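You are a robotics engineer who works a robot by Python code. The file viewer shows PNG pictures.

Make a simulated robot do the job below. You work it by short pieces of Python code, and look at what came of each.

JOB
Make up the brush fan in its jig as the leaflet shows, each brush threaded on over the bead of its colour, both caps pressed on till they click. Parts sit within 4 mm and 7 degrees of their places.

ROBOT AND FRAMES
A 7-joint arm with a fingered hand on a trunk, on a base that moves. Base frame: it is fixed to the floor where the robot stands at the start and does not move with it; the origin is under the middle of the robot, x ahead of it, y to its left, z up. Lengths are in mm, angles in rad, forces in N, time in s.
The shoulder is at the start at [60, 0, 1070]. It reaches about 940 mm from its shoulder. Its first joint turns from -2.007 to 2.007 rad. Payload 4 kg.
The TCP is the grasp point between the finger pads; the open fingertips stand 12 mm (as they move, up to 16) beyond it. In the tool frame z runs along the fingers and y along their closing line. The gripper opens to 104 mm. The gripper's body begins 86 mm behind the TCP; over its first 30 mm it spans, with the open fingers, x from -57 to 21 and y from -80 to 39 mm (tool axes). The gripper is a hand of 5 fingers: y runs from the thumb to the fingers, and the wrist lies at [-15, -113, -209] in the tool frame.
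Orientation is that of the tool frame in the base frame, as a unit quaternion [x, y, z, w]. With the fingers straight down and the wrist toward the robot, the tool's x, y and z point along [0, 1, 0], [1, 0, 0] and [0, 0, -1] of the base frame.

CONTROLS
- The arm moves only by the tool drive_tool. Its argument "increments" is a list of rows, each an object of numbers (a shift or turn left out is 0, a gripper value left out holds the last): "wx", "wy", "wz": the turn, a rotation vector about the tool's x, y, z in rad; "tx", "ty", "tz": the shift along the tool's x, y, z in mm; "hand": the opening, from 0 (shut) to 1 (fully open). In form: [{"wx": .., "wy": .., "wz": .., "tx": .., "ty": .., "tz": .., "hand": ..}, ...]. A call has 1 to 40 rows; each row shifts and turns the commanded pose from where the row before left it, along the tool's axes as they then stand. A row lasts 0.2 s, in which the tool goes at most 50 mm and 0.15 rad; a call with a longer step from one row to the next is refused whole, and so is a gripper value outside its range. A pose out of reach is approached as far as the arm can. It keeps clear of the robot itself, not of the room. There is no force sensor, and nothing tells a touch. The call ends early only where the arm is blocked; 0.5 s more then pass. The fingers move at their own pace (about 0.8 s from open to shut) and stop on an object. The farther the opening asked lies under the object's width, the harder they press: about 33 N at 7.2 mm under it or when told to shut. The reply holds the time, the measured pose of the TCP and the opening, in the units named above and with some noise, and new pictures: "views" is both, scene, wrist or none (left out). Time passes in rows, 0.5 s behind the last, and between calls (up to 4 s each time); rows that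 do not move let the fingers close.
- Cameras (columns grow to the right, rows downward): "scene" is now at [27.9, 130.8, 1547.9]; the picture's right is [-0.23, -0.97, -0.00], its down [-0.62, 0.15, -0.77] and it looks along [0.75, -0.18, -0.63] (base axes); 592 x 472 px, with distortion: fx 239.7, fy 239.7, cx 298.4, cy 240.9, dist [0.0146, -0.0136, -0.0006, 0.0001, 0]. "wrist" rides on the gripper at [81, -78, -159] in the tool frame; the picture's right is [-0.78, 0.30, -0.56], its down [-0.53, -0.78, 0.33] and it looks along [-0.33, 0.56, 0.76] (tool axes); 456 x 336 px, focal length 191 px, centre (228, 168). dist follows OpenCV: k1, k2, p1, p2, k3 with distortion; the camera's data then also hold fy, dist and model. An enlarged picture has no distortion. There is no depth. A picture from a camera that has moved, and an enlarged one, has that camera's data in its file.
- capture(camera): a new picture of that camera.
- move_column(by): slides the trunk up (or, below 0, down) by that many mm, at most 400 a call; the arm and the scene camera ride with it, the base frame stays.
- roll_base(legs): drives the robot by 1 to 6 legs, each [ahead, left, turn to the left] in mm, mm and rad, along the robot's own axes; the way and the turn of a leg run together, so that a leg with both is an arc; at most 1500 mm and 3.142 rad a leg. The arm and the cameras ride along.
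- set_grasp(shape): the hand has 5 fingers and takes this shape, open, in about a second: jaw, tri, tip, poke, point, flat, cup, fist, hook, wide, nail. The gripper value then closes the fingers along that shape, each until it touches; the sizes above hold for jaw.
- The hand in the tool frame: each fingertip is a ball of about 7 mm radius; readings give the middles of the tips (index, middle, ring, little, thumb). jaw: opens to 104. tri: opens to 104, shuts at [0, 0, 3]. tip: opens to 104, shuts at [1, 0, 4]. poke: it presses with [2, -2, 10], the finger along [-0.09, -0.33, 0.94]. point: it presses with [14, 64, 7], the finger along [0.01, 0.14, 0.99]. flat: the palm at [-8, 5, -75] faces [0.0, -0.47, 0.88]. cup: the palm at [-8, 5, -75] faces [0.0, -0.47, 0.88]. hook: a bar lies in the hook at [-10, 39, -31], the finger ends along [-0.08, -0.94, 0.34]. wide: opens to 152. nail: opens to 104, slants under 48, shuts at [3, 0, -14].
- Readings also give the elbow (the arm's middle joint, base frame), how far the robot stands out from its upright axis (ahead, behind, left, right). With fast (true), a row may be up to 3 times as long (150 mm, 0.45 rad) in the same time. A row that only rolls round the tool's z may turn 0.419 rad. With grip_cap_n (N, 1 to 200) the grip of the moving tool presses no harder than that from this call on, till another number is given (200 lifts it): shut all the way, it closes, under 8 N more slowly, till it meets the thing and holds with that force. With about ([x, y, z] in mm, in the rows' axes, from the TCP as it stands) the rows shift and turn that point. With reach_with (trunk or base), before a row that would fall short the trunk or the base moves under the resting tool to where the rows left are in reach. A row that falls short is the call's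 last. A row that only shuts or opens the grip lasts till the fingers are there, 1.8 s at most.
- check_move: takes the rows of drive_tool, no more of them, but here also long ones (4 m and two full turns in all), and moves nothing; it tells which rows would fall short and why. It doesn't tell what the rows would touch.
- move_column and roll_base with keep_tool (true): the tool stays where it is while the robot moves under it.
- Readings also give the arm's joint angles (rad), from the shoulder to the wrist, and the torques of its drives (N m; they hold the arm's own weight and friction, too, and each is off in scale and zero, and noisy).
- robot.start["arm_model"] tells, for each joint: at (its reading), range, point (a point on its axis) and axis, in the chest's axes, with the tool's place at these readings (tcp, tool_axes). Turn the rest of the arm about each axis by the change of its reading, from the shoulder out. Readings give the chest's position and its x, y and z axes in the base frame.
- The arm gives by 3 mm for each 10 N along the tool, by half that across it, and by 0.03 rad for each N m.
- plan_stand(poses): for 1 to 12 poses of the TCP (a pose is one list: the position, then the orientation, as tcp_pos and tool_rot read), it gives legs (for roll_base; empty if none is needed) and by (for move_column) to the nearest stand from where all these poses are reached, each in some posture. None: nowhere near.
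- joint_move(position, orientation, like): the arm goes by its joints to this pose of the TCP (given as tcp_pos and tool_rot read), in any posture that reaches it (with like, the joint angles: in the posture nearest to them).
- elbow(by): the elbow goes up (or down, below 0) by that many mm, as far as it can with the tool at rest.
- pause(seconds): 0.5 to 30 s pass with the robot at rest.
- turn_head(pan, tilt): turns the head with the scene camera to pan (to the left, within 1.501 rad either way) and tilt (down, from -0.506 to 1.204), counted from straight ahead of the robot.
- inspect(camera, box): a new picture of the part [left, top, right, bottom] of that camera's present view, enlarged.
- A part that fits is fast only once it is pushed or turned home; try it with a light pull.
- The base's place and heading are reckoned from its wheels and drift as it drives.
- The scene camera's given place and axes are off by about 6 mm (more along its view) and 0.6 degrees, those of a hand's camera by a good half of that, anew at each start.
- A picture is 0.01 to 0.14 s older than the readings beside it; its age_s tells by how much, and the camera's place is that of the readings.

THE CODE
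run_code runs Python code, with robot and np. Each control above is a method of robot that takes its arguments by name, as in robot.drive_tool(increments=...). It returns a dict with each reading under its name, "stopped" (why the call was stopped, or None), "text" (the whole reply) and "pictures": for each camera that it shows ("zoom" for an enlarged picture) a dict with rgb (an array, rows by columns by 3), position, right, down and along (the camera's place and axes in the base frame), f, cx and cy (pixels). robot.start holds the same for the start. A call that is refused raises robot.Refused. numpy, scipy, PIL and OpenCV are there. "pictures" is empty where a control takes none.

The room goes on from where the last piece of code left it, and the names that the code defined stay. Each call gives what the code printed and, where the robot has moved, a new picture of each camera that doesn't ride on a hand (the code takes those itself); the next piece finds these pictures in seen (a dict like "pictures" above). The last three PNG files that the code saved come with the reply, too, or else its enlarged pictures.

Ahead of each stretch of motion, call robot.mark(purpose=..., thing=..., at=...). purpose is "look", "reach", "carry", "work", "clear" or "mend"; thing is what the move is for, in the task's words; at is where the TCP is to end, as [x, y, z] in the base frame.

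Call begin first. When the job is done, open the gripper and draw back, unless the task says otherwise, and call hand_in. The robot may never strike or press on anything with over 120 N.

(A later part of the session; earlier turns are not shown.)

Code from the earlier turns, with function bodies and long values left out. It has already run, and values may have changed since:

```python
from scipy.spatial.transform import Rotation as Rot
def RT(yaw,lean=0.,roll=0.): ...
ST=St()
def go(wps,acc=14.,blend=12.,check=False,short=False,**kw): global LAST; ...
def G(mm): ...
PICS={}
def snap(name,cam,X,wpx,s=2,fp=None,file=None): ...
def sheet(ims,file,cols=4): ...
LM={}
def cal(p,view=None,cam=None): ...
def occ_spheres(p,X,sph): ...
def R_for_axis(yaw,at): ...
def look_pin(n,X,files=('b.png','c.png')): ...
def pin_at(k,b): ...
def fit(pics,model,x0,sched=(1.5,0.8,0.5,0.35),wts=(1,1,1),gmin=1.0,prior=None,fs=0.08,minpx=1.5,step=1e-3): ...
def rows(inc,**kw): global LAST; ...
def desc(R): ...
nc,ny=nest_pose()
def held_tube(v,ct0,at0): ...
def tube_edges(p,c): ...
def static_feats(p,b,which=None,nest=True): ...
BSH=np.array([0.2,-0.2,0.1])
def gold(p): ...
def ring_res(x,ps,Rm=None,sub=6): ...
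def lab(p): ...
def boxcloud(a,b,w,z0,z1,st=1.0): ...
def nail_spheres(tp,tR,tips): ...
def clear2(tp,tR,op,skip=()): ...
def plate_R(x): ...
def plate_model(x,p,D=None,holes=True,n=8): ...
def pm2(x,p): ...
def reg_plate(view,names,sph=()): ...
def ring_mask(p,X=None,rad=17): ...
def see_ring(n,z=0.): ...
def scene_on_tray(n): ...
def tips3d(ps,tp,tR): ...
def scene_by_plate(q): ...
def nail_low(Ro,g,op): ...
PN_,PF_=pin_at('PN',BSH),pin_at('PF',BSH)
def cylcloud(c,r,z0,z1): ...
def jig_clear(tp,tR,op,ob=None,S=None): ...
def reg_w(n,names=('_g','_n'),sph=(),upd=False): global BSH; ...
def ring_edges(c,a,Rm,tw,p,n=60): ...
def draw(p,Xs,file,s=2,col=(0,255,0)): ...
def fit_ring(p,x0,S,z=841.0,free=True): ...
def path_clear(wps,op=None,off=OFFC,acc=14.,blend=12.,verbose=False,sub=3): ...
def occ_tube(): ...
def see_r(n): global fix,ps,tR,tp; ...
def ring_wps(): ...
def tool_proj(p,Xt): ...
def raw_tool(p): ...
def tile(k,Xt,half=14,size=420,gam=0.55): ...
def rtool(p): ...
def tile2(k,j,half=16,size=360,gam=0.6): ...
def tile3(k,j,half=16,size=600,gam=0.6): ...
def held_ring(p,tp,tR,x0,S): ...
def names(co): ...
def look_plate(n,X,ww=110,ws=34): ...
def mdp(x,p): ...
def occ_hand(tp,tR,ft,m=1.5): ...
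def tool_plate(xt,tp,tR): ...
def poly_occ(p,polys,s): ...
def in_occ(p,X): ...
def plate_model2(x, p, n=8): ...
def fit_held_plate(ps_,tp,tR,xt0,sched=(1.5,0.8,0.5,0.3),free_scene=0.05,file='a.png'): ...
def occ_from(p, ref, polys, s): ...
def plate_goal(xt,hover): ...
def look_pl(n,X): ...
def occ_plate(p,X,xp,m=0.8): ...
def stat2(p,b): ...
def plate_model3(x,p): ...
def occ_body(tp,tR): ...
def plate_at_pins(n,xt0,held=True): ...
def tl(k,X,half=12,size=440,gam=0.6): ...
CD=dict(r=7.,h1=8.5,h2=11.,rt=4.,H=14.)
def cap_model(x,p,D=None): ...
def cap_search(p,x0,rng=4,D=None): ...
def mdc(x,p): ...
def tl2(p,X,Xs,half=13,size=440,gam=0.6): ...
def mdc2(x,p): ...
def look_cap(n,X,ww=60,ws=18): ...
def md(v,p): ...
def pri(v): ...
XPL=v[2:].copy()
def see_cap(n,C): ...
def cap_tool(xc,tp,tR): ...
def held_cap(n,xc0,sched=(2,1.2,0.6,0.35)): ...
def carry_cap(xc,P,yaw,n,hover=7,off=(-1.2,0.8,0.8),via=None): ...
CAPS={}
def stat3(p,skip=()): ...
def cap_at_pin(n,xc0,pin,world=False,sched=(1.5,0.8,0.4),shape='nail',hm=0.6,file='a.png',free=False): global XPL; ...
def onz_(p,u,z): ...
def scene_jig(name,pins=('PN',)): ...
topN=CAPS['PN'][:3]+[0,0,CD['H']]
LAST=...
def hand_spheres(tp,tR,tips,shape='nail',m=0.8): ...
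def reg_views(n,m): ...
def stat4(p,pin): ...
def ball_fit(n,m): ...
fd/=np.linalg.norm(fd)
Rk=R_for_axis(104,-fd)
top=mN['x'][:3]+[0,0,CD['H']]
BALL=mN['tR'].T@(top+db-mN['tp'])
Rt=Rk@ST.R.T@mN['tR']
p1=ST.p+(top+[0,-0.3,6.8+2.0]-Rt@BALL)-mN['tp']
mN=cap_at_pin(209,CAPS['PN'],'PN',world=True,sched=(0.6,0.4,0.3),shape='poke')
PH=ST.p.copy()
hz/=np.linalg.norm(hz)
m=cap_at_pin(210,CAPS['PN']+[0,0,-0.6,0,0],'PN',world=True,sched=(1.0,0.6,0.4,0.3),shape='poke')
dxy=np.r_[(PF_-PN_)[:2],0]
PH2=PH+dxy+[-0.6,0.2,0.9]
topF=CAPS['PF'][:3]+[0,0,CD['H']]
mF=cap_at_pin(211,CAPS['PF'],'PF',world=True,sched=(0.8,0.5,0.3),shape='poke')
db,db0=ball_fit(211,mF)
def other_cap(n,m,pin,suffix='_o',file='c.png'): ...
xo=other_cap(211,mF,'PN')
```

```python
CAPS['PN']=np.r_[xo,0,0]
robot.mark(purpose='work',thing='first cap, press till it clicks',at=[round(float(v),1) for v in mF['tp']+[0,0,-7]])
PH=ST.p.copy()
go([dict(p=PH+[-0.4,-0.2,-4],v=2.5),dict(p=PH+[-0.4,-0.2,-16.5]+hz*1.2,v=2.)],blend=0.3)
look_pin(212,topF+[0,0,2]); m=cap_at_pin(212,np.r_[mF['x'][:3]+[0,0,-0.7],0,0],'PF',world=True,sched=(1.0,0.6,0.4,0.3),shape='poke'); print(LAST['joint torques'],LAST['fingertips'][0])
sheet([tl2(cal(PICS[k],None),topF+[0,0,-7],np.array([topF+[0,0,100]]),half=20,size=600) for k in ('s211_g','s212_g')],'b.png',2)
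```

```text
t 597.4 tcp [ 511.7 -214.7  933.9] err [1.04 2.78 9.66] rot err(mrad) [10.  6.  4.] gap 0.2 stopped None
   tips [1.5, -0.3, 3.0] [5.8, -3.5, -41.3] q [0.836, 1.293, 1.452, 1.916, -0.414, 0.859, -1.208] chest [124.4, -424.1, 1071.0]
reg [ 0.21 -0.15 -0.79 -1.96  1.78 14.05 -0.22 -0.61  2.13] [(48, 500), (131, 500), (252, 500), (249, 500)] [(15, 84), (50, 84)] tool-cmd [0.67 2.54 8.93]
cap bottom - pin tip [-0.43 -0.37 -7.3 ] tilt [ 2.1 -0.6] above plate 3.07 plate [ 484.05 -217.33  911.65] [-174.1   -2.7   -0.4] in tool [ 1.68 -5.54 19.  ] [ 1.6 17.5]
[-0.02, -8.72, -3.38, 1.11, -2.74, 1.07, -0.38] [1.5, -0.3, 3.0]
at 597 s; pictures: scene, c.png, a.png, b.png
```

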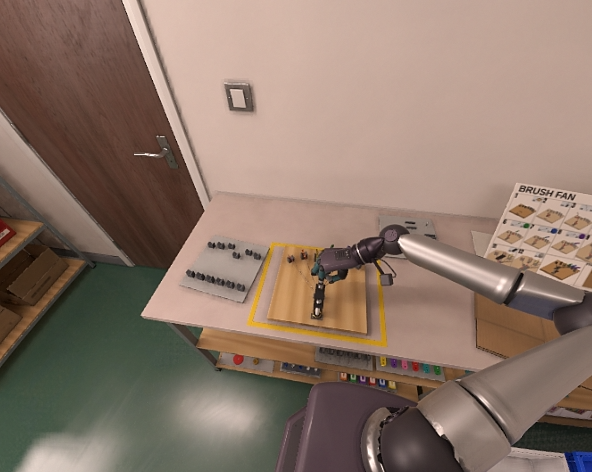

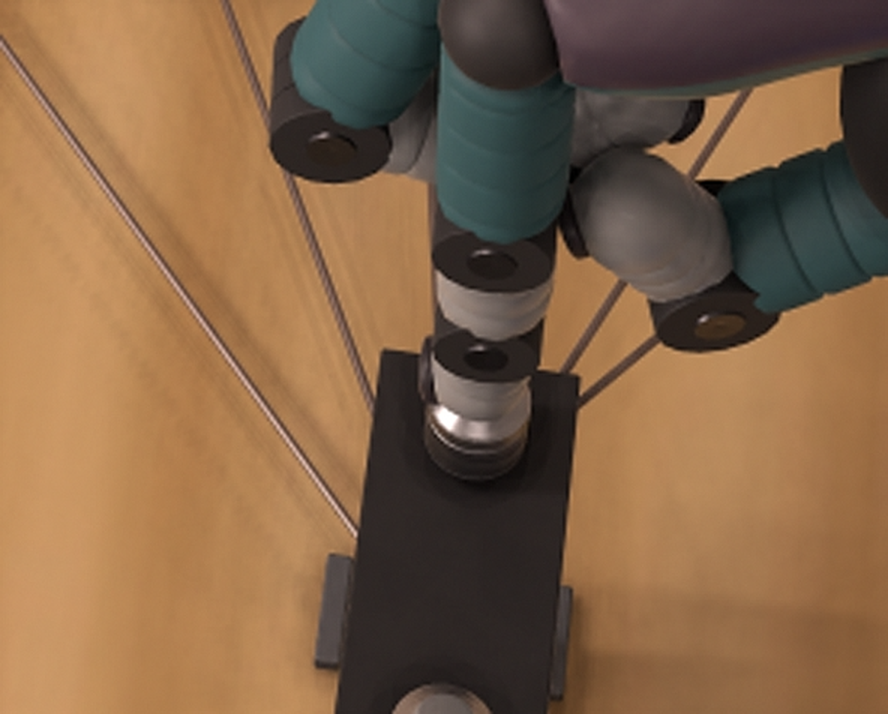

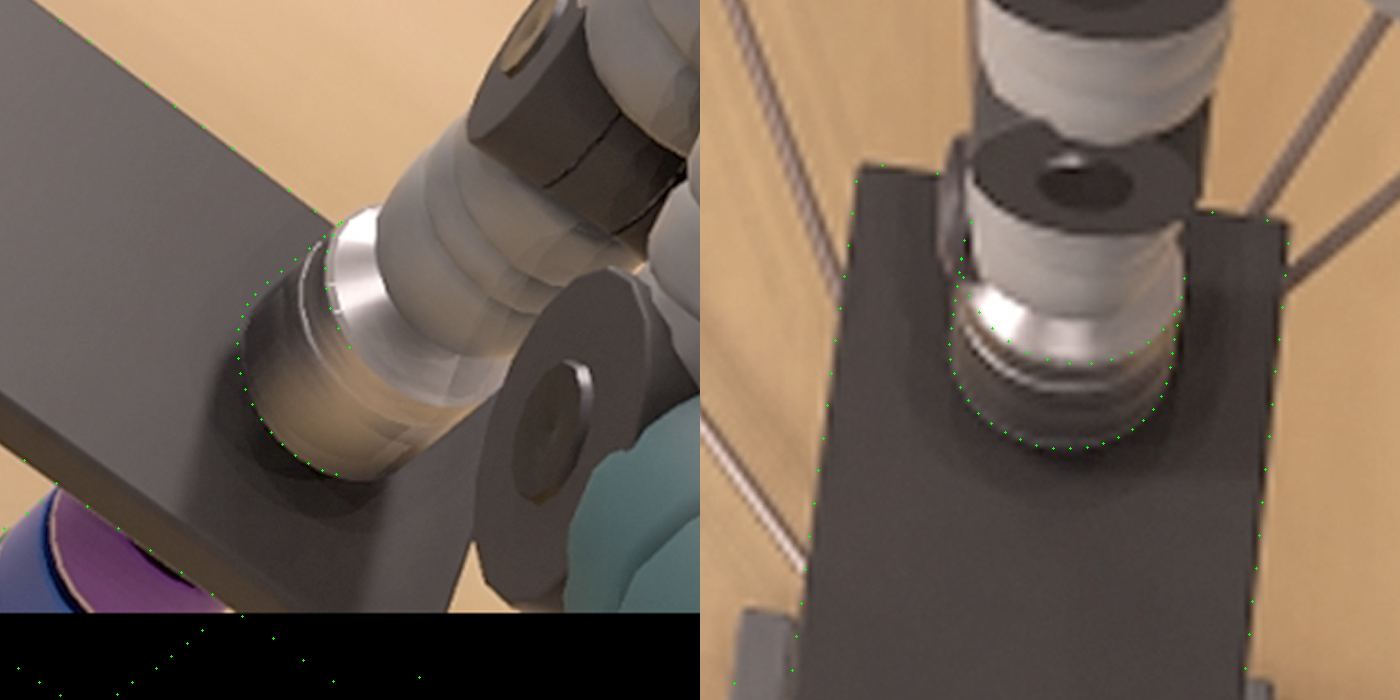

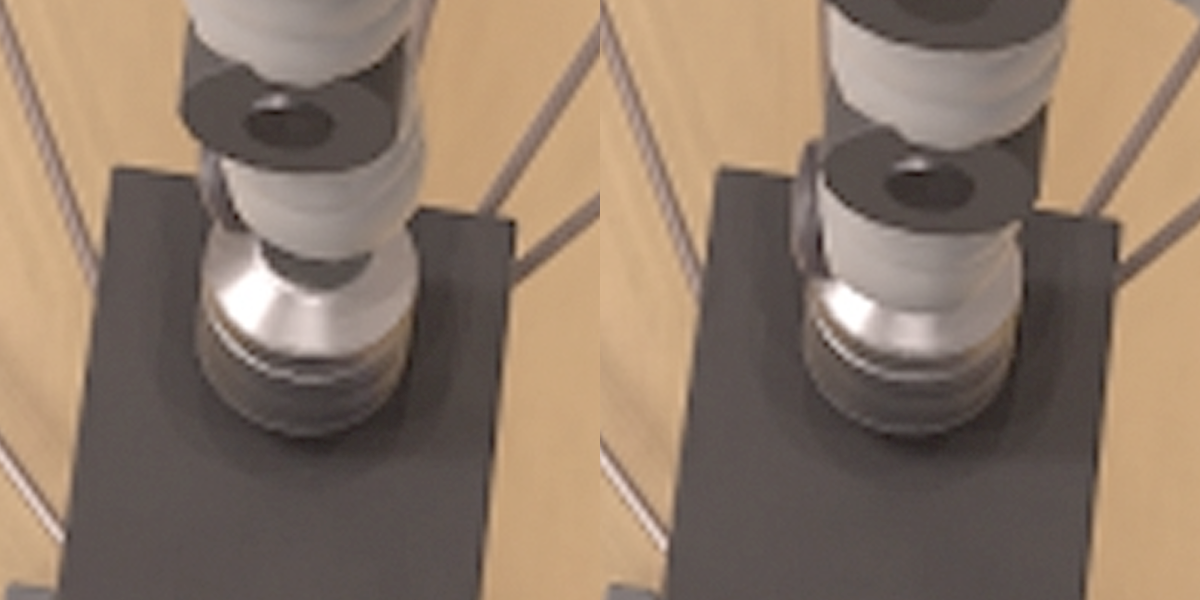

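```python
def regd(name,view,m):
    d=m['d']; about=LM['PF']; Rw=Rot.from_rotvec(d[3:6]*1e-3).as_matrix(); back=lambda X:(X-about-d[:3])@Rw+about; q=cal(PICS[name],view); q['gmin']=0.4
    if name[0]=='w': q.update(position=back(q['position']),right=Rw.T@q['right'],down=Rw.T@q['down'],along=Rw.T@q['along'])
    else: q.update(position=q['position']-d[6:9])
    return q
def refit_cap(n,m,x0,suffix='_g',tilt=True):
    ps_=[regd('w%d%s'%(n,suffix),'w%d'%n,m),regd('s%d%s'%(n,suffix),'s%d'%n,m)]; ft=np.array(PICS['w%d_g'%n]['read']['fingertips']); b=m['tp']+m['tR']@ft[0]; ax=m['tR']@fd
    S=[(b-ax*t,7.3) for t in (0,4,8,12)]+[(b-ax*17,9.8),(m['tp']+m['tR']@[8,-21,-28],11)]; res=[]
    for p in ps_: p['ow']=1.0*~occ_spheres(p,cap_model(x0,p)[0],S)
    def md(x,p): X,T,w=cap_model(x,p); return X,T,w*p['ow']
    for dz in (-1,-0.5,0,0.5,1,1.5):
        x,inf=fit(ps_,md,np.r_[x0[:3]+[0.5*dz,0,dz],0,0],sched=(0.7,0.4,0.3),prior=lambda x:x[3:]*(2 if tilt else 50)); res.append((inf['score'],x,inf['per']))
    res.sort(key=lambda r_:-r_[0]); x=res[0][1]; print(n,suffix,[(round(r_[0]),round(r_[1][2]-920.83,2)) for r_ in res],x[:3].round(2),np.degrees(x[3:]).round(1),res[0][2])
    return x,[tl2(p,x[:3]+[0,0,6],md(x,p)[0][md(x,p)[2]>0],half=14,size=480,gam=0.6) for p in ps_]
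xf,i1=refit_cap(211,mF,mF['x']); xn,i2=refit_cap(211,mF,CAPS['PN'],'_o'); xf2,i3=refit_cap(212,m,mF['x']); xn0,i4=refit_cap(209,mN,mN['x'])
print('distance',np.linalg.norm((xf-xn)[:2])); sheet(i1+i2+i3+i4,'a.png',4)
```

```text
211 _g [(79, np.float64(-7.3)), (79, np.float64(-7.3)), (79, np.float64(-7.3)), (78, np.float64(-7.21)), (76, np.float64(-7.32)), (74, np.float64(-7.37))] [ 508.65 -214.91  913.53] [0.4 0.3] [(45, 84), (63, 84)]
211 _o [(117, np.float64(-7.78)), (114, np.float64(-7.82)), (114, np.float64(-7.83)), (113, np.float64(-7.82)), (110, np.float64(-7.87)), (103, np.float64(-7.26))] [ 459.45 -220.27  913.05] [-0.5 -0.1] [(75, 84), (78, 84)]
212 _g [(61, np.float64(-7.36)), (60, np.float64(-7.45)), (60, np.float64(-7.46)), (60, np.float64(-7.46)), (55, np.float64(-6.58)), (55, np.float64(-7.51))] [ 508.81 -215.02  913.47] [ 0.7 -0.3] [(26, 84), (49, 84)]
209 _g [(72, np.float64(-6.55)), (72, np.float64(-6.55)), (72, np.float64(-6.56)), (67, np.float64(-6.53)), (65, np.float64(-5.62)), (64, np.float64(-6.59))] [ 459.3  -220.32  914.28] [0.4 0. ] [(38, 84), (58, 84)]
distance 49.48816015166692
at 597 s; pictures: a.png
```

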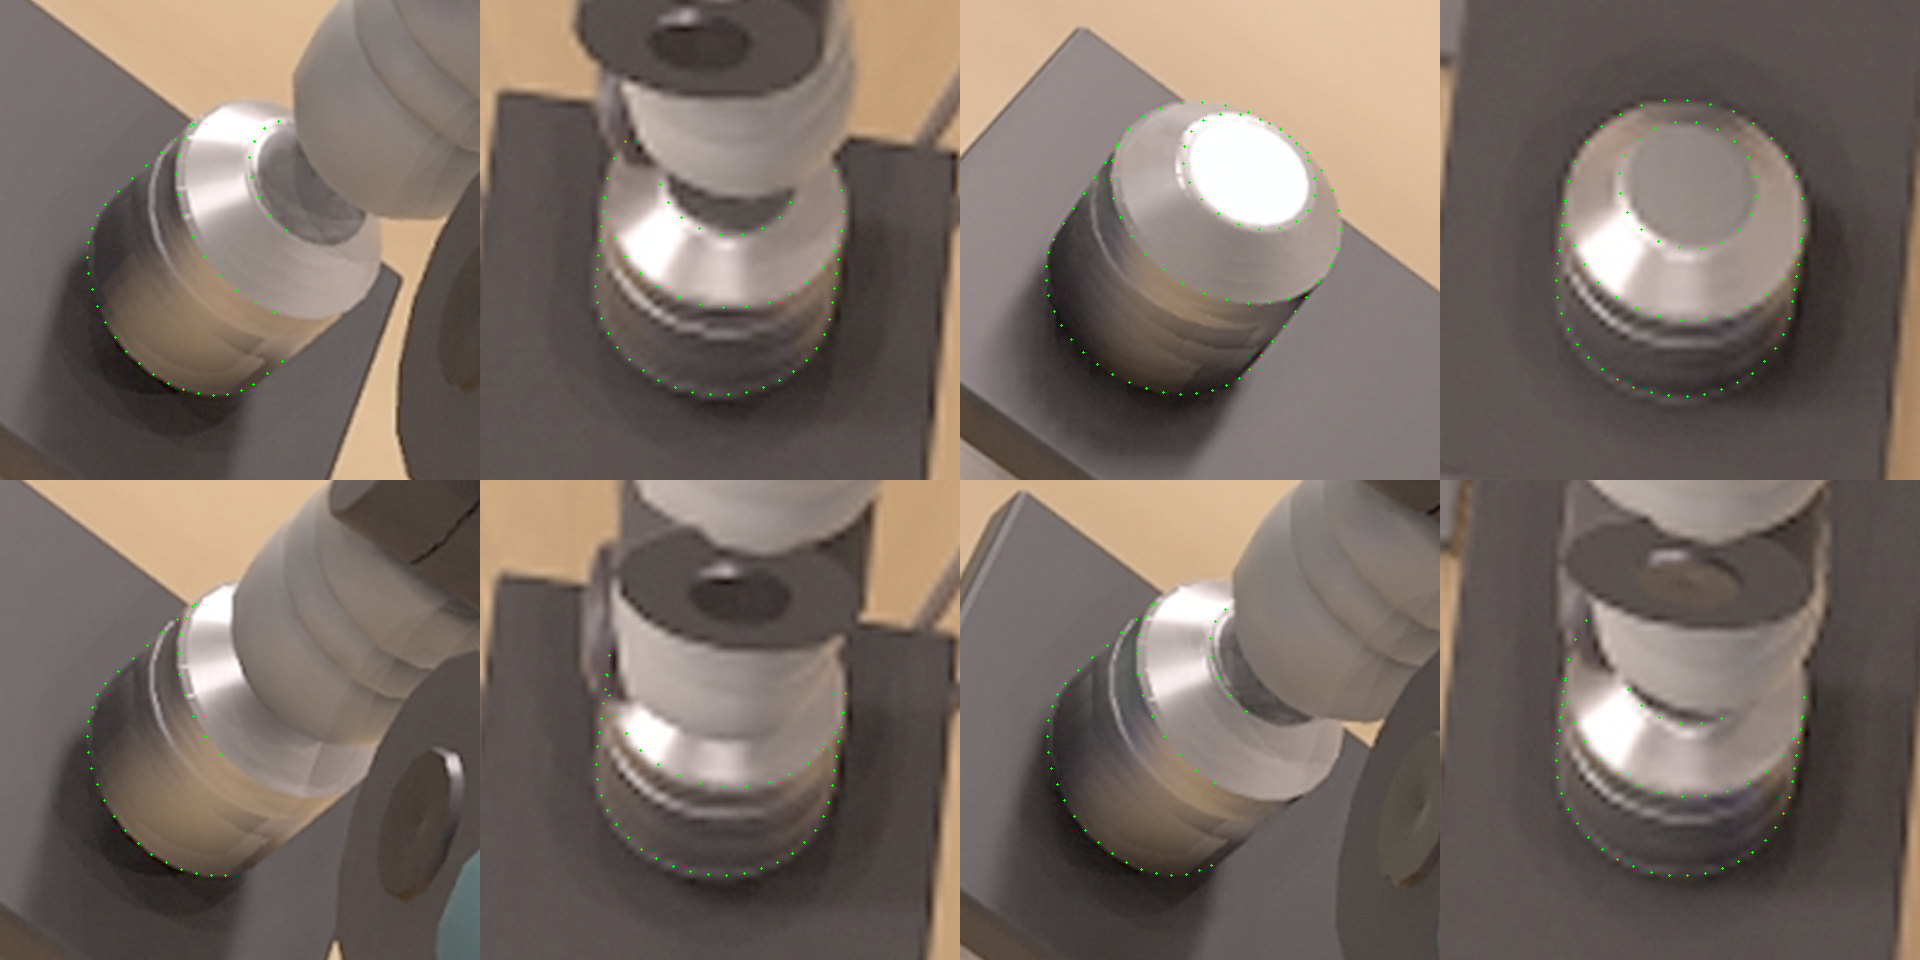

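```python
go(dict(p=ST.p+[0,0,-3.5]+hz*0.5,v=1.8)); print(LAST['joint torques'],LAST['fingertips'][0])
look_pin(213,topF+[0,0,2]); m13=cap_at_pin(213,np.r_[xf[:3],0,0],'PF',world=True,sched=(1.0,0.6,0.4,0.3),shape='poke'); xf3,i5=refit_cap(213,m13,xf)
sheet([tl2(regd(k,k[:4],mm_),xf[:3]+[0,0,6],np.array([topF+[0,0,100]]),half=17,size=560) for c_ in 'sw' for k,mm_ in ((c_+'211_g',mF),(c_+'212_g',m),(c_+'213_g',m13))],'b.png',3)
```

```text
t 598.0 tcp [ 511.7 -214.2  933.7] err [ 1.26  2.83 12.96] rot err(mrad) [11.  8.  6.] gap 0.2 stopped None
   tips [1.7, 0.6, 2.8] [5.8, -3.5, -41.3] q [0.833, 1.297, 1.45, 1.913, -0.412, 0.857, -1.21] chest [123.5, -424.1, 1069.1]
[-0.48, -8.34, -6.54, 1.16, -3.87, 0.96, -0.47] [1.7, 0.6, 2.8]
reg [ -0.85   0.93   0.22 -11.75   2.32  11.75  -0.08  -0.08   1.46] [(49, 500), (132, 500), (228, 500), (193, 500)] [(19, 84), (51, 84)] tool-cmd [ 0.85  1.91 12.32]
cap bottom - pin tip [-0.11 -0.23 -7.46] tilt [0.7 0.5] above plate 2.92 plate [ 484.   -217.26  911.59] [-174.3   -2.6   -0.5] in tool [ 1.31 -5.57 19.02] [ 2.6 20. ]
213 _g [(65, np.float64(-7.46)), (64, np.float64(-7.46)), (64, np.float64(-7.46)), (62, np.float64(-7.49)), (58, np.float64(-7.48)), (56, np.float64(-7.18))] [ 508.72 -214.89  913.37] [0.7 0.5] [(31, 84), (50, 84)]
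at 598 s; pictures: scene, c.png, a.png, b.png
```

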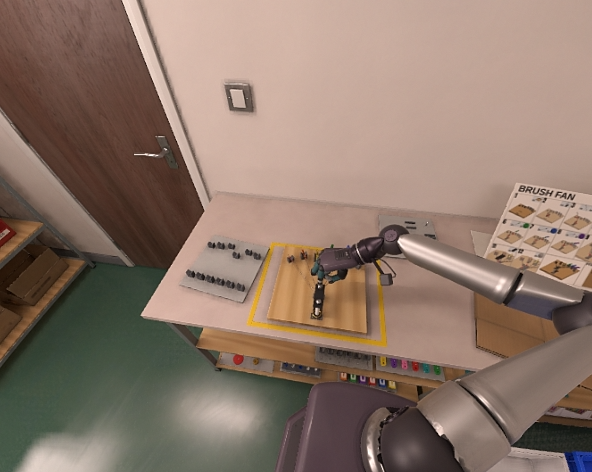

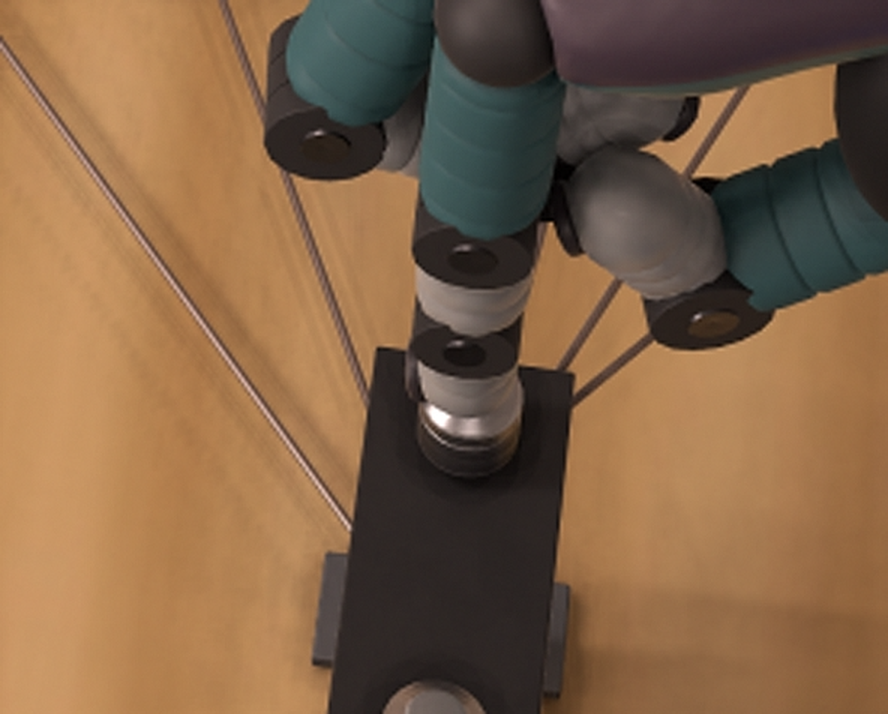

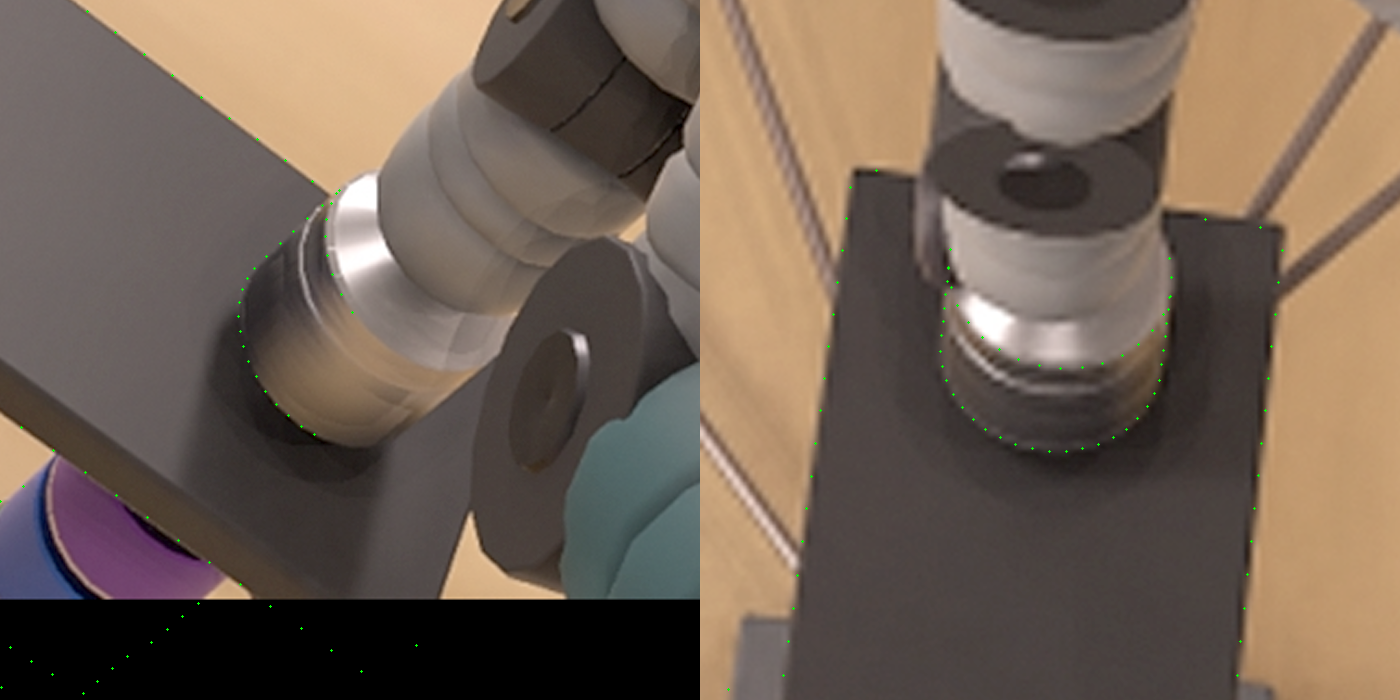

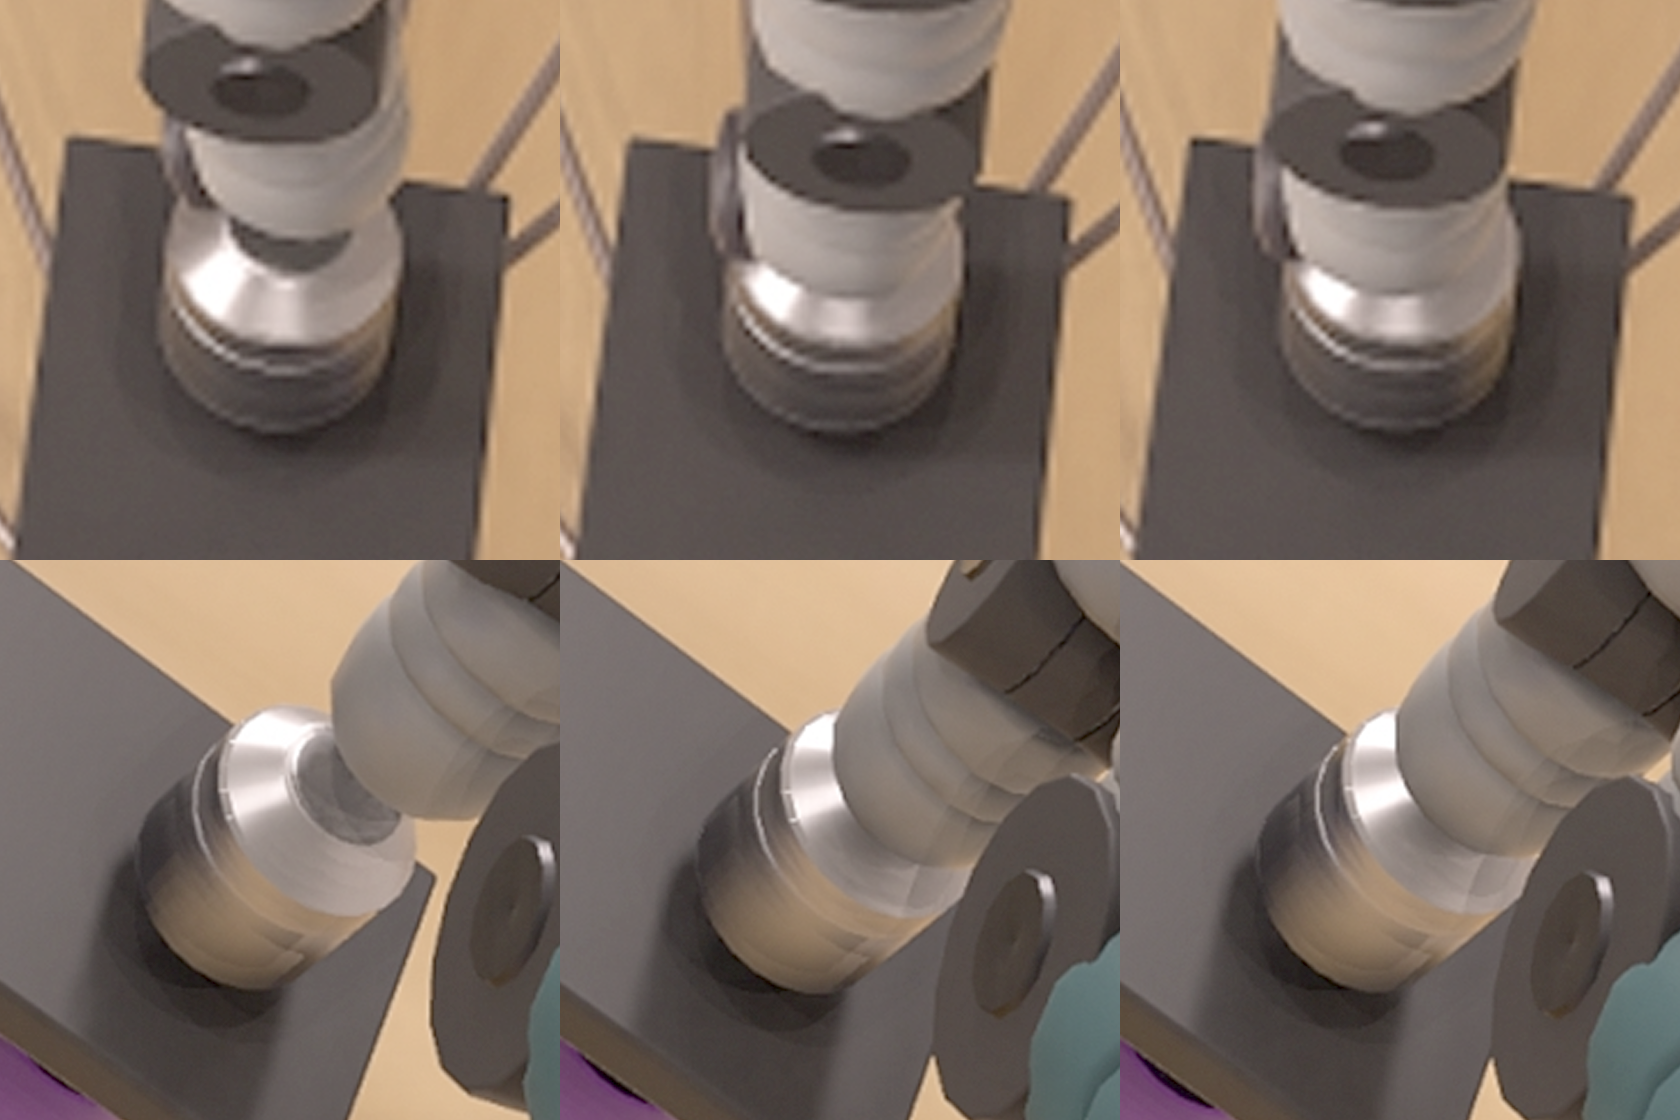

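```python
CAPS['PF']=np.r_[xf[:3],0,0]
Rq=RT(104,0,-2.5); CQ=np.array([2.4,-0.8,-5.4]); OFQ=np.array([0.,2.4,-0.7]); pq=CAPS['PF'][:3]-Rq@CQ-OFQ
robot.mark(purpose='clear',thing='first cap',at=[round(float(v),1) for v in pq+[0,0,42]])
go([dict(p=PH+[0,0,3],v=7.),dict(p=pq+[0,0,42],R=Rq,v=10.)],blend=2)
robot.mark(purpose='reach',thing='first cap, for a light pull',at=[round(float(v),1) for v in pq+OFQ])
r=robot.set_grasp(shape='nail'); LAST=r; ST.hand=1.0
go([dict(p=pq+[0,0,30],hand=G(34),v=3.),dict(p=pq+[0,0,20],hand=G(25),v=5.),dict(p=pq+[0,0,6],v=7.),dict(p=pq,v=3.)],blend=1)
look_pin(214,PF_+[0,0,-1]); snap('w214_o','wrist',topN+[0,0,-6],60); snap('s214_o','scene',topN+[0,0,-6],40)
m14=cap_at_pin(214,CAPS['PF'],'PF',world=True,sched=(1.0,0.6,0.4,0.3)); xo=other_cap(214,m14,'PN',file='b.png'); print(LAST['fingertips'])
```

```text
t 601.2 tcp [ 512.  -212.8  950.4] err [ 1.27  2.92 -0.47] rot err(mrad) [-1. 10. 11.] gap 0.2 stopped None
   tips [3.0, -0.5, 2.4] [5.8, -3.5, -41.3] q [0.752, 1.023, 1.454, 1.941, -0.464, 0.84, -1.045] chest [125.3, -423.9, 1069.9]
t 605.2 tcp [ 510.3 -213.7  905.5] err [-0.43  2.02 -3.37] rot err(mrad) [-1. 10. 11.] gap 24.1 stopped None
   tips [3.3, 17.8, -12.6] [2.7, -20.0, -15.1] q [0.717, 1.087, 1.361, 1.965, -0.536, 0.759, -1.059] chest [124.2, -424.3, 1070.8]
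reg [-0.81 -1.29  0.57 -5.38 -0.28 10.11 -0.25 -0.29  1.71] [(110, 500), (175, 500), (232, 500), (210, 500)] [(68, 84), (82, 84)] tool-cmd [ 0.32  2.12 -2.77]
cap bottom - pin tip [-0.14 -0.42 -7.25] tilt [ 0.6 -0.1] above plate 2.89 plate [ 484.4  -217.47  911.72] [-174.1   -2.4   -0. ] in tool [ 2.68 -0.46 -7.5 ] [-0.3  2.8]
PN cap bottom - pin tip [ 0.21 -0.4  -7.77] above plate 0.32 [(62, 84), (79, 84)]
[[3.3, 17.8, -12.6], [-9.2, -4.0, -47.5], [-24.8, -6.8, -55.1], [-35.4, -7.7, -60.7], [2.7, -20.0, -15.1]]
at 605 s; pictures: scene, c.png, a.png, b.png
```

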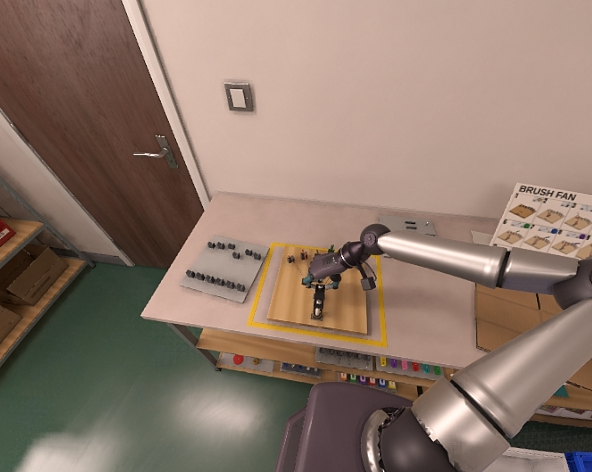

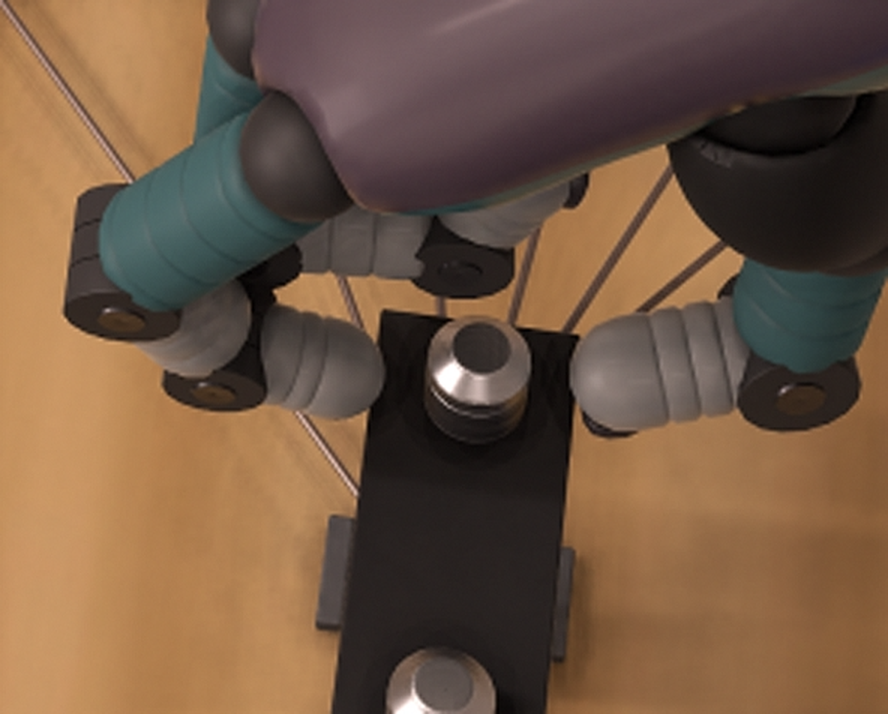

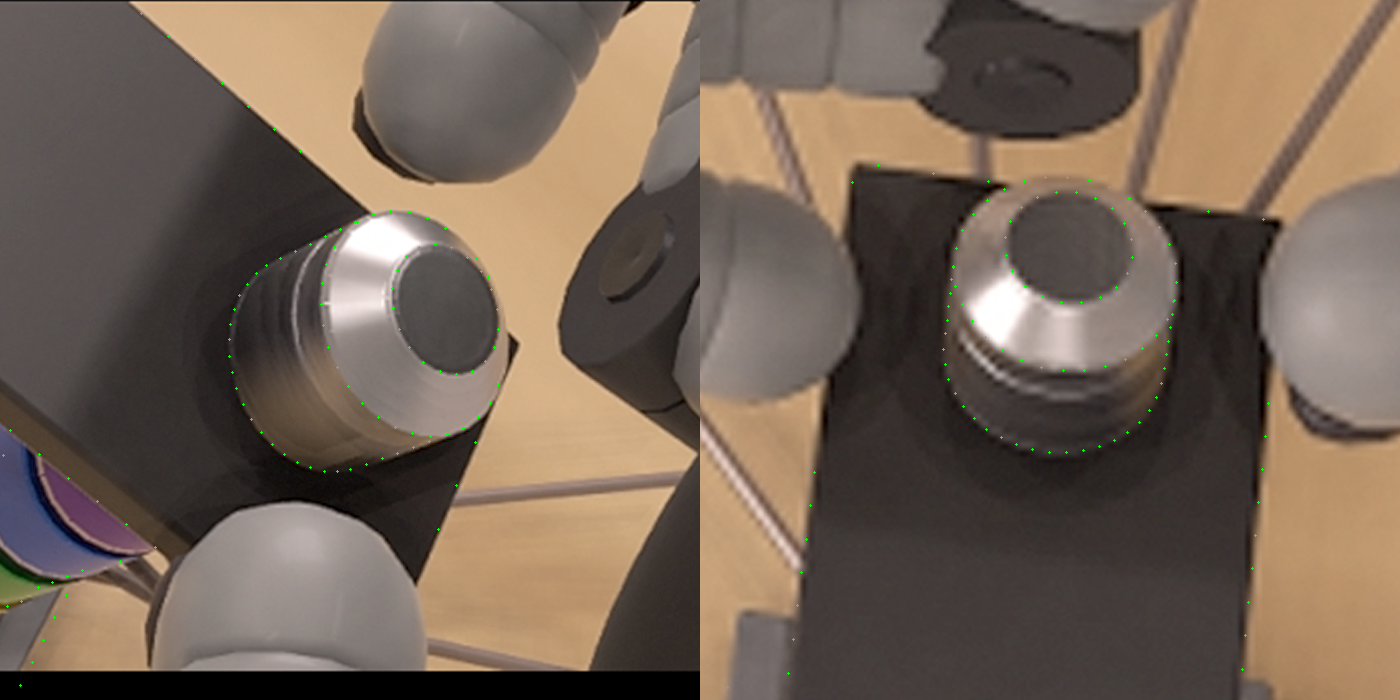

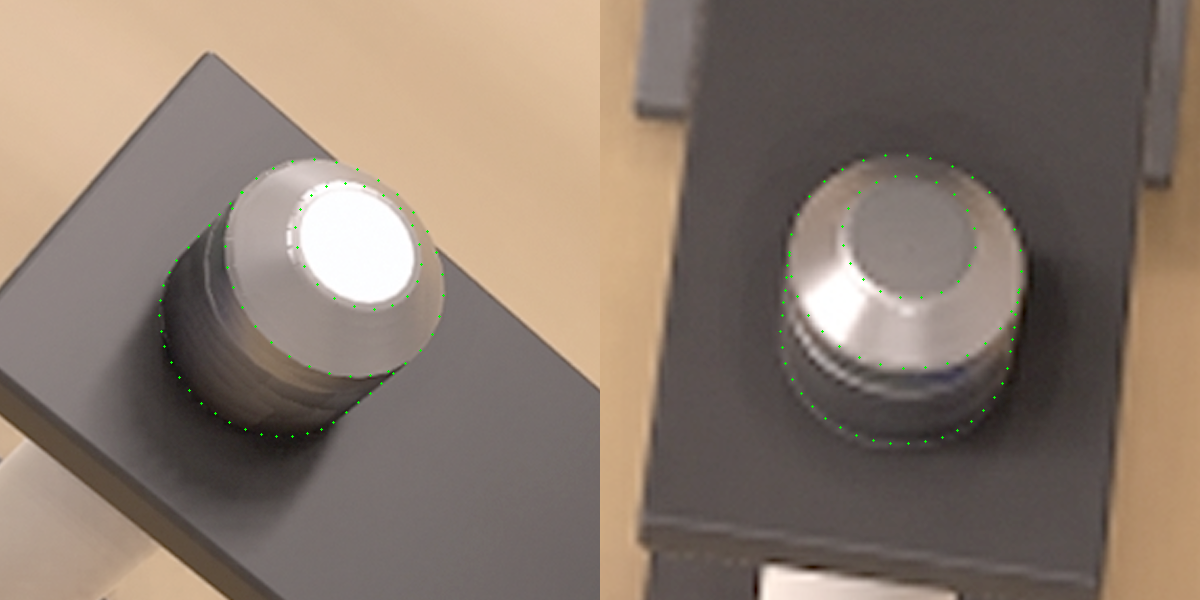

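```python
robot.mark(purpose='work',thing='first cap, light pull to check it',at=[round(float(v),1) for v in m14['tp']+[0,0,3]])
rows([dict(tz=-1.2,ty=0.3),dict(hand=0.0)],grip_cap_n=5)
look_pin(215,PF_+[0,0,-1]); m15=cap_at_pin(215,m14['x'],'PF',world=True,sched=(1.0,0.6,0.4,0.3),file='d.png'); XP15=XPL.copy()
go(dict(p=ST.p+[0,0,2.2],v=1.1))
look_pin(216,PF_+[0,0,-1])
def tl3(k,X,half,size=600,gam=0.6): return tl2(cal(PICS[k],None),X,np.array([X+[0,0,300]]),half=half,size=size,gam=gam)
sheet([tl3('w215_n',nc+[8,0,30],48,800),tl3('w216_n',nc+[8,0,30],48,800)],'a.png',2); sheet([tl3('s215_n',nc+[0,0,40],60,800),tl3('s216_n',nc+[0,0,40],60,800)],'b.png',2); sheet([tl3('w215_g',PF_+[0,0,-5],22,800),tl3('w216_g',PF_+[0,0,-4],22,800)],'c.png',2)
```

```text
t 606.9 tcp [ 511.5 -212.8  908.4] err [ 0.83  2.68 -1.68] rot err(mrad) [-1. 12.  9.] gap 8.4 stopped None
   tips [3.4, 11.0, -13.3] [3.2, -14.1, -15.3] q [0.719, 1.086, 1.365, 1.967, -0.536, 0.761, -1.058] chest [124.2, -424.2, 1070.8]
[[3.4, 11.0, -13.3], [-9.1, -4.6, -53.0], [-25.1, -7.2, -60.3], [-35.6, -7.5, -66.6], [3.2, -14.1, -15.3]]
reg [-0.05  0.21  1.23  2.96 -9.58 10.13 -0.2  -0.9   1.44] [(89, 500), (140, 500), (235, 500), (199, 500)] [(49, 84), (57, 84)] tool-cmd [ 0.34  2.35 -2.77]
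cap bottom - pin tip [-0.01 -0.4  -7.25] tilt [ 0.8 -0.3] above plate 2.93 plate [ 484.57 -217.65  911.69] [-174.1   -2.4   -0.6] in tool [ 2.7  -1.02 -6.28] [0.2 2.3]
t 607.7 tcp [ 510.6 -212.2  910.5] err [-0.07  3.28 -1.78] rot err(mrad) [-1. 12.  9.] gap 8.1 stopped None
   tips [3.4, 11.0, -13.3] [3.2, -14.1, -15.3] q [0.721, 1.082, 1.37, 1.965, -0.532, 0.764, -1.058] chest [124.2, -424.2, 1070.8]
at 608 s; pictures: scene, a.png, b.png, c.png
```

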